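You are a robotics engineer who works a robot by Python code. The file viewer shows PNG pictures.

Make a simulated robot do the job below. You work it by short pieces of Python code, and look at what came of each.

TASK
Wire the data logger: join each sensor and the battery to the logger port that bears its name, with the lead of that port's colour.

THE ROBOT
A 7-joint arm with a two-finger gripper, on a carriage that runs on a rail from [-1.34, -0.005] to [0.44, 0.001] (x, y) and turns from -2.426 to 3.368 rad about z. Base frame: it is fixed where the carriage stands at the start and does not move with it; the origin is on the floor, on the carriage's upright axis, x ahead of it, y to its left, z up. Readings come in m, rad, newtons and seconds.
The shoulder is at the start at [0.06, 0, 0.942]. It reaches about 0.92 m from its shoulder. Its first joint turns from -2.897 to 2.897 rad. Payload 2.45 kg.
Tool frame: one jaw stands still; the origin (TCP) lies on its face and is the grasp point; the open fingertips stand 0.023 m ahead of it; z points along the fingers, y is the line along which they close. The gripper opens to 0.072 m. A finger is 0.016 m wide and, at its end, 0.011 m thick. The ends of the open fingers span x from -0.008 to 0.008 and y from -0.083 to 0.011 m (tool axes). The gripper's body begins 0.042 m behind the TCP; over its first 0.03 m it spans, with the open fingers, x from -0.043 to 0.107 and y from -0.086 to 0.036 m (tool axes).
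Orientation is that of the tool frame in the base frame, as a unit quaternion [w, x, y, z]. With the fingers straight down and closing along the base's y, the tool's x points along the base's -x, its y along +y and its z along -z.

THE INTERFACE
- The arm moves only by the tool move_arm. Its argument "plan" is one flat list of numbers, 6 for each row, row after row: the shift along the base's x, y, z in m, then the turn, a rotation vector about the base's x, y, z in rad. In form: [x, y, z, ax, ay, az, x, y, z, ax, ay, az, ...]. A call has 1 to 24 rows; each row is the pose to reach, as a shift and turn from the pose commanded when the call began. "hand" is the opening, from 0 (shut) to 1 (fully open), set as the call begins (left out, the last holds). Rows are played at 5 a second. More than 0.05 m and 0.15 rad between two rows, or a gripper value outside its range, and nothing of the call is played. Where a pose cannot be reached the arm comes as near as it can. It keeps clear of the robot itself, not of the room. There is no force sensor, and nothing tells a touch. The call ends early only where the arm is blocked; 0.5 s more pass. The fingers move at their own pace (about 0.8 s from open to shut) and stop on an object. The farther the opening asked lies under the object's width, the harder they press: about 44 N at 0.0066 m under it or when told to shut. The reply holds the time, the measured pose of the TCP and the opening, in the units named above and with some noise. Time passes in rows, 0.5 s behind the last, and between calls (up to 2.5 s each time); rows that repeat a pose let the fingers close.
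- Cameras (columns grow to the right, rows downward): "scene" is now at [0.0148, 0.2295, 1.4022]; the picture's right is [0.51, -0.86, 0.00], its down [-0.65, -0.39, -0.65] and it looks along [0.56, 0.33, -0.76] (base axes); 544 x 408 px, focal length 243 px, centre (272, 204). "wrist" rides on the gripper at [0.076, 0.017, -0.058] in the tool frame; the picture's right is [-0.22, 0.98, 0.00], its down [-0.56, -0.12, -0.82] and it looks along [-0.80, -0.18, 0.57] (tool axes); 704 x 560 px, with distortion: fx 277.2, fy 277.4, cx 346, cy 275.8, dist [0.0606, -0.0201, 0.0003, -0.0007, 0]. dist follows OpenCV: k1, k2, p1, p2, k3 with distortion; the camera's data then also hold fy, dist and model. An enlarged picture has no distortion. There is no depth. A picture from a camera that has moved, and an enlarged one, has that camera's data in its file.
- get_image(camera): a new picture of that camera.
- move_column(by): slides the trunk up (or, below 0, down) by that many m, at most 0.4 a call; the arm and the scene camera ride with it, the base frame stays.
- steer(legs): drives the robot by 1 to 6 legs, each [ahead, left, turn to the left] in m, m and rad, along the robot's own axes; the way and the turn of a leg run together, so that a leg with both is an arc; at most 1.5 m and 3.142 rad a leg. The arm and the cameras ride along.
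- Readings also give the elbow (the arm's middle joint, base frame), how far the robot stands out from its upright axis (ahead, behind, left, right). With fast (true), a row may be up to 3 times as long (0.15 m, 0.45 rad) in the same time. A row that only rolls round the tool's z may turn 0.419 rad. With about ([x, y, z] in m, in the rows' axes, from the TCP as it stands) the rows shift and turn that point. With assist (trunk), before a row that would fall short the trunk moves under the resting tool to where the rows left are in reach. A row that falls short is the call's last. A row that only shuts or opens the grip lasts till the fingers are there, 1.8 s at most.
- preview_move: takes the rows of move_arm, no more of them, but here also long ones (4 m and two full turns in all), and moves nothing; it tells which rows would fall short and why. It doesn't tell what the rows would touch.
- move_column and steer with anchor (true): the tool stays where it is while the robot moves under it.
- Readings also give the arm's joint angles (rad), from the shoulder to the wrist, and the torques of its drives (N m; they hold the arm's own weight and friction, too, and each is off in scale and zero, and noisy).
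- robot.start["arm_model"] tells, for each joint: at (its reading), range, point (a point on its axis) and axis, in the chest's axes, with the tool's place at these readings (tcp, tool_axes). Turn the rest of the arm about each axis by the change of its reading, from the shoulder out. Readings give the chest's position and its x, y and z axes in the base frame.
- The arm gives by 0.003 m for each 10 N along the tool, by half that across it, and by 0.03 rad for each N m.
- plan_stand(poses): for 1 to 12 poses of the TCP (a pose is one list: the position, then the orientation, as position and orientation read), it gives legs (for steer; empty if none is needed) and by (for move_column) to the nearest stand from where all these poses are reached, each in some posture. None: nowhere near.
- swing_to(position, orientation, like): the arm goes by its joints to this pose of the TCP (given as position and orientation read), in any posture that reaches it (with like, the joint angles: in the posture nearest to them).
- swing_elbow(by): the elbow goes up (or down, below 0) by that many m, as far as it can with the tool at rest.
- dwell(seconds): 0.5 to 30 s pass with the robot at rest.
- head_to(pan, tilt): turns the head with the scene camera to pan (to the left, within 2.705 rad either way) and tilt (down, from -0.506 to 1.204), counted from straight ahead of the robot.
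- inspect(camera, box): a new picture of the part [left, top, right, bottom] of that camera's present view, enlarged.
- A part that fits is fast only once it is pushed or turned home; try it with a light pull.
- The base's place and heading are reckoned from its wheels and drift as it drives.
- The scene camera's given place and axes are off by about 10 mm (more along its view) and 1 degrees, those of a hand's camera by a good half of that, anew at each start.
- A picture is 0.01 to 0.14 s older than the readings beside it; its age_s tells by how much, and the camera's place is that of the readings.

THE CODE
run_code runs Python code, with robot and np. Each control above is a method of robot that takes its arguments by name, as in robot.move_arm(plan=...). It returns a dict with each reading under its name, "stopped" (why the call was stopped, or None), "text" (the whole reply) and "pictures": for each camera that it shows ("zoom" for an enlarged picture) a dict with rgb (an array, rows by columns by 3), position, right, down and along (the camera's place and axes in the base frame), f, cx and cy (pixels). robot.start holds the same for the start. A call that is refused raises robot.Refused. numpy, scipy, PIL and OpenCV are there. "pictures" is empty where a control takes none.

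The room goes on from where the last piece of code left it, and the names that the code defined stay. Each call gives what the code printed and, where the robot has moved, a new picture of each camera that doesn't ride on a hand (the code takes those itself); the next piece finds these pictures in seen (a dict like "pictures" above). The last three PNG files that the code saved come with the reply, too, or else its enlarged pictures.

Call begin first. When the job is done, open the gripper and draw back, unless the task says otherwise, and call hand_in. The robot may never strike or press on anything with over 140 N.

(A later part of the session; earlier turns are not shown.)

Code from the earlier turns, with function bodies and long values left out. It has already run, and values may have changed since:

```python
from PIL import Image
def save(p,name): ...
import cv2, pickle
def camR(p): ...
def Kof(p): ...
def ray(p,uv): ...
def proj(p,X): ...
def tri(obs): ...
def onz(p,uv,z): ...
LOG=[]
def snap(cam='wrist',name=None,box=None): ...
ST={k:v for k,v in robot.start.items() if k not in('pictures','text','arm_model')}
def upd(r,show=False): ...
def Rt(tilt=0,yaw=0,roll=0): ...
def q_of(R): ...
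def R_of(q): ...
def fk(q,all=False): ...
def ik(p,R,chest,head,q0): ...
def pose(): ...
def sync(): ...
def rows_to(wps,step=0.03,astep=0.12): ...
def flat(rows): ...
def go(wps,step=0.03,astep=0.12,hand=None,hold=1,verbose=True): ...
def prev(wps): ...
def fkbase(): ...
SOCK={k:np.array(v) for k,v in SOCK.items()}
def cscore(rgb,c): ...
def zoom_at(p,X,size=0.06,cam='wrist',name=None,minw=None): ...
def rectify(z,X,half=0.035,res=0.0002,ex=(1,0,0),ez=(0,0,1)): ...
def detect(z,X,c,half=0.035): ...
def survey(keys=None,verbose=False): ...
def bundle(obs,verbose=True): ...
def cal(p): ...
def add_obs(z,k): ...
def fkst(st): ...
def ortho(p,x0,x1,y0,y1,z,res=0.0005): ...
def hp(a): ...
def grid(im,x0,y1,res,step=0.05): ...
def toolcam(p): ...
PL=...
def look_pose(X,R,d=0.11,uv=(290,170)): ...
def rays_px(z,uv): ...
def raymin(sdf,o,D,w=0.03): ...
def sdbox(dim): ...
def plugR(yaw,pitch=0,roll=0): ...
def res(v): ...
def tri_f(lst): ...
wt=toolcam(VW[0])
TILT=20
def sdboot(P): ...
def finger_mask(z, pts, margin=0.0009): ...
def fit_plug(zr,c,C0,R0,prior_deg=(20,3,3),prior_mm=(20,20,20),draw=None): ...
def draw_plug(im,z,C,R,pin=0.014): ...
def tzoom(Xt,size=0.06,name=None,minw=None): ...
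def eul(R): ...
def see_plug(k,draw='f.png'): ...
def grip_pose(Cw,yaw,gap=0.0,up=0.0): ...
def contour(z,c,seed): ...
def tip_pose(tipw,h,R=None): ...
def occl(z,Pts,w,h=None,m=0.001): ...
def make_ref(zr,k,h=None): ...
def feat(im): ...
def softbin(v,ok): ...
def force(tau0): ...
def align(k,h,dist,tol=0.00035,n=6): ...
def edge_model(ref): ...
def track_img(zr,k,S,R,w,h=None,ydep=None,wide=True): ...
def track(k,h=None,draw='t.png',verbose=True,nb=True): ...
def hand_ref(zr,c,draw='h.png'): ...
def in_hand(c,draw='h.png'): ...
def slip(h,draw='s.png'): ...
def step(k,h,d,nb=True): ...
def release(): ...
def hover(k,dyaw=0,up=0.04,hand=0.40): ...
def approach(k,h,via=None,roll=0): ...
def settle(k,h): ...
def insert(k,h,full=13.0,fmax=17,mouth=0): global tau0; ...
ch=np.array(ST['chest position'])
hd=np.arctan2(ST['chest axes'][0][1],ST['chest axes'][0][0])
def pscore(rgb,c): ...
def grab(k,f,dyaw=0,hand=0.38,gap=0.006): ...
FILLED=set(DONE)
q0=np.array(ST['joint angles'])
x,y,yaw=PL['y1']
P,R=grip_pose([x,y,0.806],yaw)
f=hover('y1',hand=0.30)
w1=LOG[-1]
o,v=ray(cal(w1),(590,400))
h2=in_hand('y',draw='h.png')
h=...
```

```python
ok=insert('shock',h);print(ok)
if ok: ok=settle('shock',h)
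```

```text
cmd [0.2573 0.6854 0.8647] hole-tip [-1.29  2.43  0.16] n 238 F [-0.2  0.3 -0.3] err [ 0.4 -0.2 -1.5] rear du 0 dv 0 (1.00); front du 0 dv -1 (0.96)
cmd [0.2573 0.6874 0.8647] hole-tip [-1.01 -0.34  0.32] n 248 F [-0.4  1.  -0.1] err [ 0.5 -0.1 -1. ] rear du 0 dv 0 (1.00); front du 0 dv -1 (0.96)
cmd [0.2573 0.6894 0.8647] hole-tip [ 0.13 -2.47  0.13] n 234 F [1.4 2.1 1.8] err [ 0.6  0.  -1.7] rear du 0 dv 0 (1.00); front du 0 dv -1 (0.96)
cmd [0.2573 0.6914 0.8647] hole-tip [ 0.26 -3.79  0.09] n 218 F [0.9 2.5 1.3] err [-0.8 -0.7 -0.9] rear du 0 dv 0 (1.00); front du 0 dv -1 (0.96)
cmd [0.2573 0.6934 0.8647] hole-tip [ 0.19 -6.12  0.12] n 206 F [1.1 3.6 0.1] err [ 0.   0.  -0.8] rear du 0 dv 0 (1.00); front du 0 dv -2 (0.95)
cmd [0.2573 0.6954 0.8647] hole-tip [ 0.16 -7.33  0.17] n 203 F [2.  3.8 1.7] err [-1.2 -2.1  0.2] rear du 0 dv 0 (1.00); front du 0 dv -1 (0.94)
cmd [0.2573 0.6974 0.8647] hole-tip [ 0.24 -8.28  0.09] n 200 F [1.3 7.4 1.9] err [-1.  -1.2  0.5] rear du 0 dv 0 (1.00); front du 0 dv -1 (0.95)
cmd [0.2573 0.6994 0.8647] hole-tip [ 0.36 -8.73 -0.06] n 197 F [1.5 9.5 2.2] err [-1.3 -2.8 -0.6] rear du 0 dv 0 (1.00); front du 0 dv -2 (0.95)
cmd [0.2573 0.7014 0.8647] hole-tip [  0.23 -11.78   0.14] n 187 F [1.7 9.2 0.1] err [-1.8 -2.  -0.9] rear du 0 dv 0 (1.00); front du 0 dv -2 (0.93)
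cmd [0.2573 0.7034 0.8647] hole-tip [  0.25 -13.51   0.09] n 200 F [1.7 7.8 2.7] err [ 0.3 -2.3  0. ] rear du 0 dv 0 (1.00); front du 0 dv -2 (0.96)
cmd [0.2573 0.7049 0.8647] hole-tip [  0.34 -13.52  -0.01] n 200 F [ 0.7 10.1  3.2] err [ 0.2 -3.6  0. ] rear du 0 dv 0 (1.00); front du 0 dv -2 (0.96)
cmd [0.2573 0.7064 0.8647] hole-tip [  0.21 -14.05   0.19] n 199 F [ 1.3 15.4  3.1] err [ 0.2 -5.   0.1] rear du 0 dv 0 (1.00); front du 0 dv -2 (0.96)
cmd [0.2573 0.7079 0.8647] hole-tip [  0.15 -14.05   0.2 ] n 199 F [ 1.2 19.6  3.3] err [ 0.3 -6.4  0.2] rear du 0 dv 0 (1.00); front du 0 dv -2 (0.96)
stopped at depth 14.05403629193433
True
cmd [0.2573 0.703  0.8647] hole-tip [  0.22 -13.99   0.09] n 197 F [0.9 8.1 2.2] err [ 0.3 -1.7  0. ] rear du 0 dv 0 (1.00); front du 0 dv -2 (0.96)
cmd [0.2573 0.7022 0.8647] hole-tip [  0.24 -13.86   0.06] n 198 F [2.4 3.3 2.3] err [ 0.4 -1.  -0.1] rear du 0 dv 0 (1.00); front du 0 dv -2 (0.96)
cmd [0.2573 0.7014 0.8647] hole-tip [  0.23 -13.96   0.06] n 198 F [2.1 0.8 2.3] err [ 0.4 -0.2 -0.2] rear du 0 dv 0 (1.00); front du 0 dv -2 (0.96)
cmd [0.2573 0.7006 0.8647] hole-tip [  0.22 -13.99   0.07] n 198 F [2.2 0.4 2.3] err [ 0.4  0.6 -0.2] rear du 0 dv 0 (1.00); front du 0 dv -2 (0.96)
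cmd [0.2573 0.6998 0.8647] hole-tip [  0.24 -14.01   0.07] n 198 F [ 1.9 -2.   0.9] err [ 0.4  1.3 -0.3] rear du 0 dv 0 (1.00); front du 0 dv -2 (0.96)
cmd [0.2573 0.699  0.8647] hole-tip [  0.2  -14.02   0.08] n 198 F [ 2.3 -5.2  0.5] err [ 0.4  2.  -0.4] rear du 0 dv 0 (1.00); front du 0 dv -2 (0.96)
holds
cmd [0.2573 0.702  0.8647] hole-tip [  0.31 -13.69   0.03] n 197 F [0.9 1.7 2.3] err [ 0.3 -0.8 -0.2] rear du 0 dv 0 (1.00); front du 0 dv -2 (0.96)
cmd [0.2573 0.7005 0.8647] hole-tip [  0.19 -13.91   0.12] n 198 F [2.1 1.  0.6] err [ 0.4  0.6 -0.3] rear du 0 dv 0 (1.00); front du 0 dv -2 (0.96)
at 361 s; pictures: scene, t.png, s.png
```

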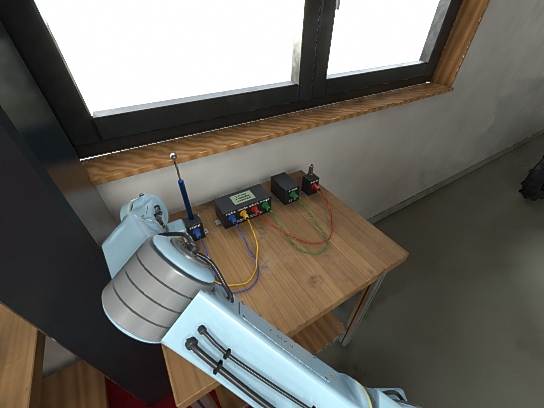

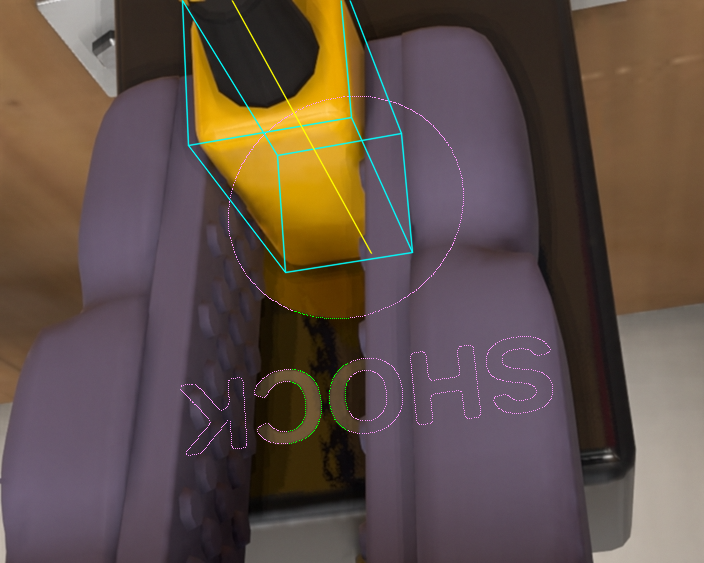

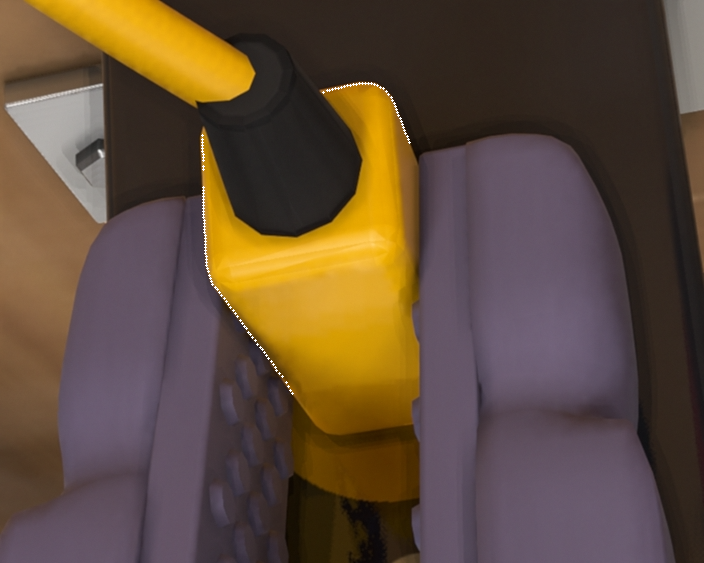

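```python
release();FILLED.add('shock')
go([([0.28,0.60,0.95],Rt(10))],verbose=False)
tiles={}
for P,yaw,keys in [([0.29,0.60,0.95],-10,['shock','fork']),([0.47,0.61,0.95],-10,['Lfork','Lshock','Lbrake','Lpow']),([0.76,0.61,0.95],-15,['bat','brake'])]:
    pass
views=[]
for P,yaw in [([0.33,0.60,0.95],0),([0.45,0.61,0.95],0),([0.57,0.61,0.95],0),([0.68,0.61,0.95],0),([0.80,0.60,0.95],0)]:
    go([(P,Rt(0,yaw))],hand=1.0,hold=2,verbose=False);w=snap('wrist');Pp,Rr=pose()
    for k in SOCK:
        Xc=SOCK[k]+[0,-0.008,0];pts=np.array([Rr.T@(Xc+d-Pp) for d in ([0,0,0],[0.012,0.008,0],[-0.012,0.008,0],[0,-0.02,0],[0,0.008,0.012])])
        if occl(wt,pts,0.072,None,0.001).any(): continue
        dx=abs(SOCK[k][0]-cal(w)['position'][0])
        if dx>0.16: continue
        if k not in tiles or dx>tiles[k][0]:
            z=zoom_at(cal(w),Xc,0.075)
            if z is not None: tiles[k]=(dx,cv2.resize(z['rgb'][::-1,::-1],(352,280),interpolation=cv2.INTER_AREA))
ims=[tiles[k][1] if k in tiles else np.zeros((280,352,3),np.uint8) for k in SOCK]
Image.fromarray(np.vstack([np.hstack(ims[:4]),np.hstack(ims[4:])])).save('m.png')
go([([0.76,0.45,1.06],Rt(0,0)),([0.76,0.30,1.12],Rt(0,-30))],hand=1.0)
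upd(robot.dwell(seconds=3))
s=snap('scene','z1.png',[135,150,345,307]);s=snap('scene','z2.png',[210,180,290,240])
```

```text
at [0.254  0.6609 0.9029] err mm [0.2 0.7 0. ] rot deg [0.19 0.36 0.11] w 0.0204 q [-1.286, 0.817, -0.693, 1.454, 0.365, 0.843, -0.276]
at [0.7625 0.3017 1.1198] err mm [ 2.5  1.7 -0.2] rot deg [-0.06  0.1  -0.25] w 0.0718 q [-0.49, 0.091, -0.916, 1.763, -0.391, 1.581, -0.901]
at 379 s; pictures: scene, m.png, z1.png, z2.png
```

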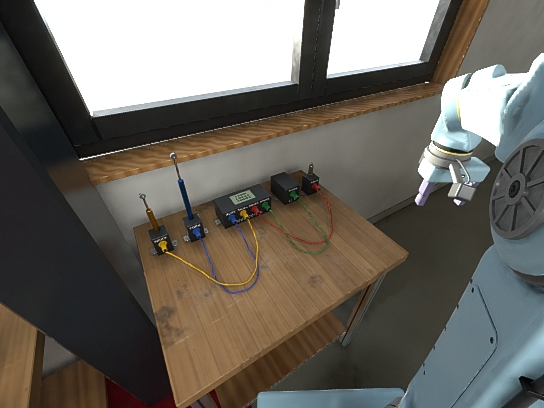

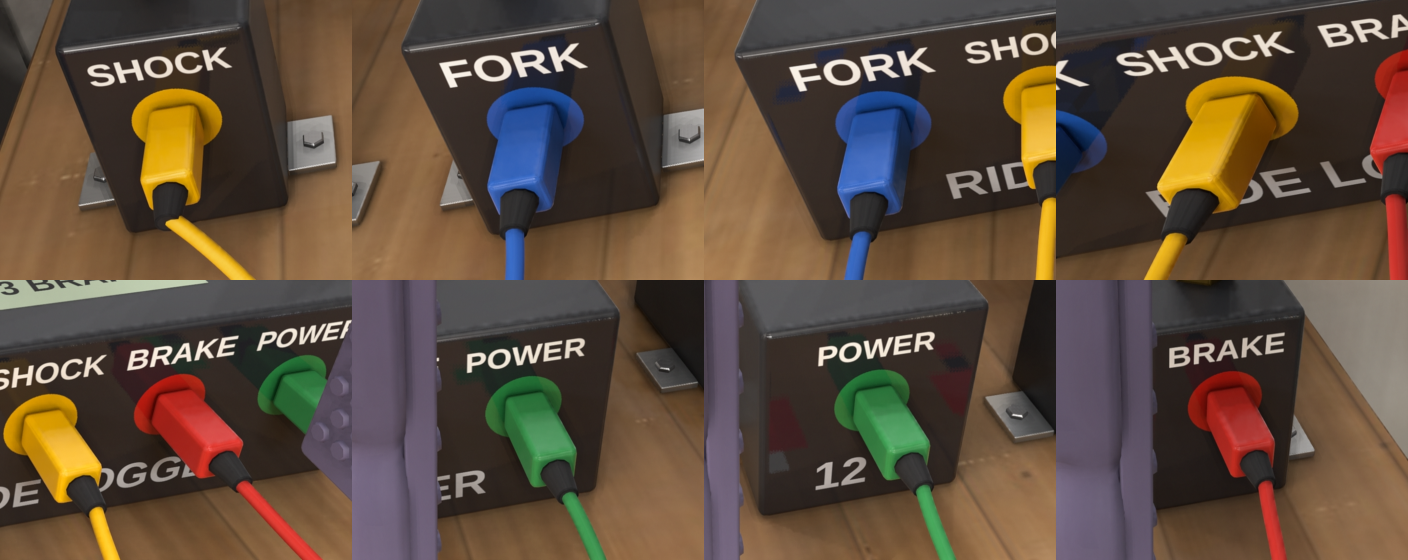

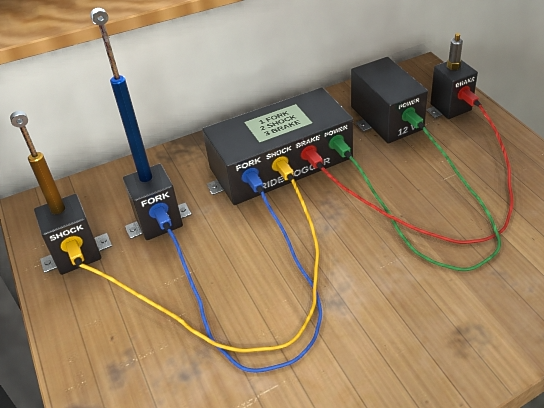

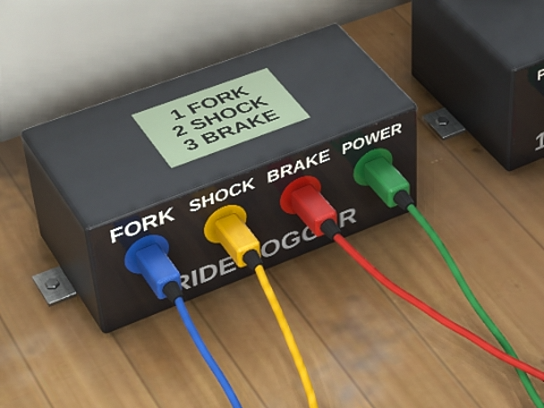

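Request:
hand_in()

```text
Handed in.
```

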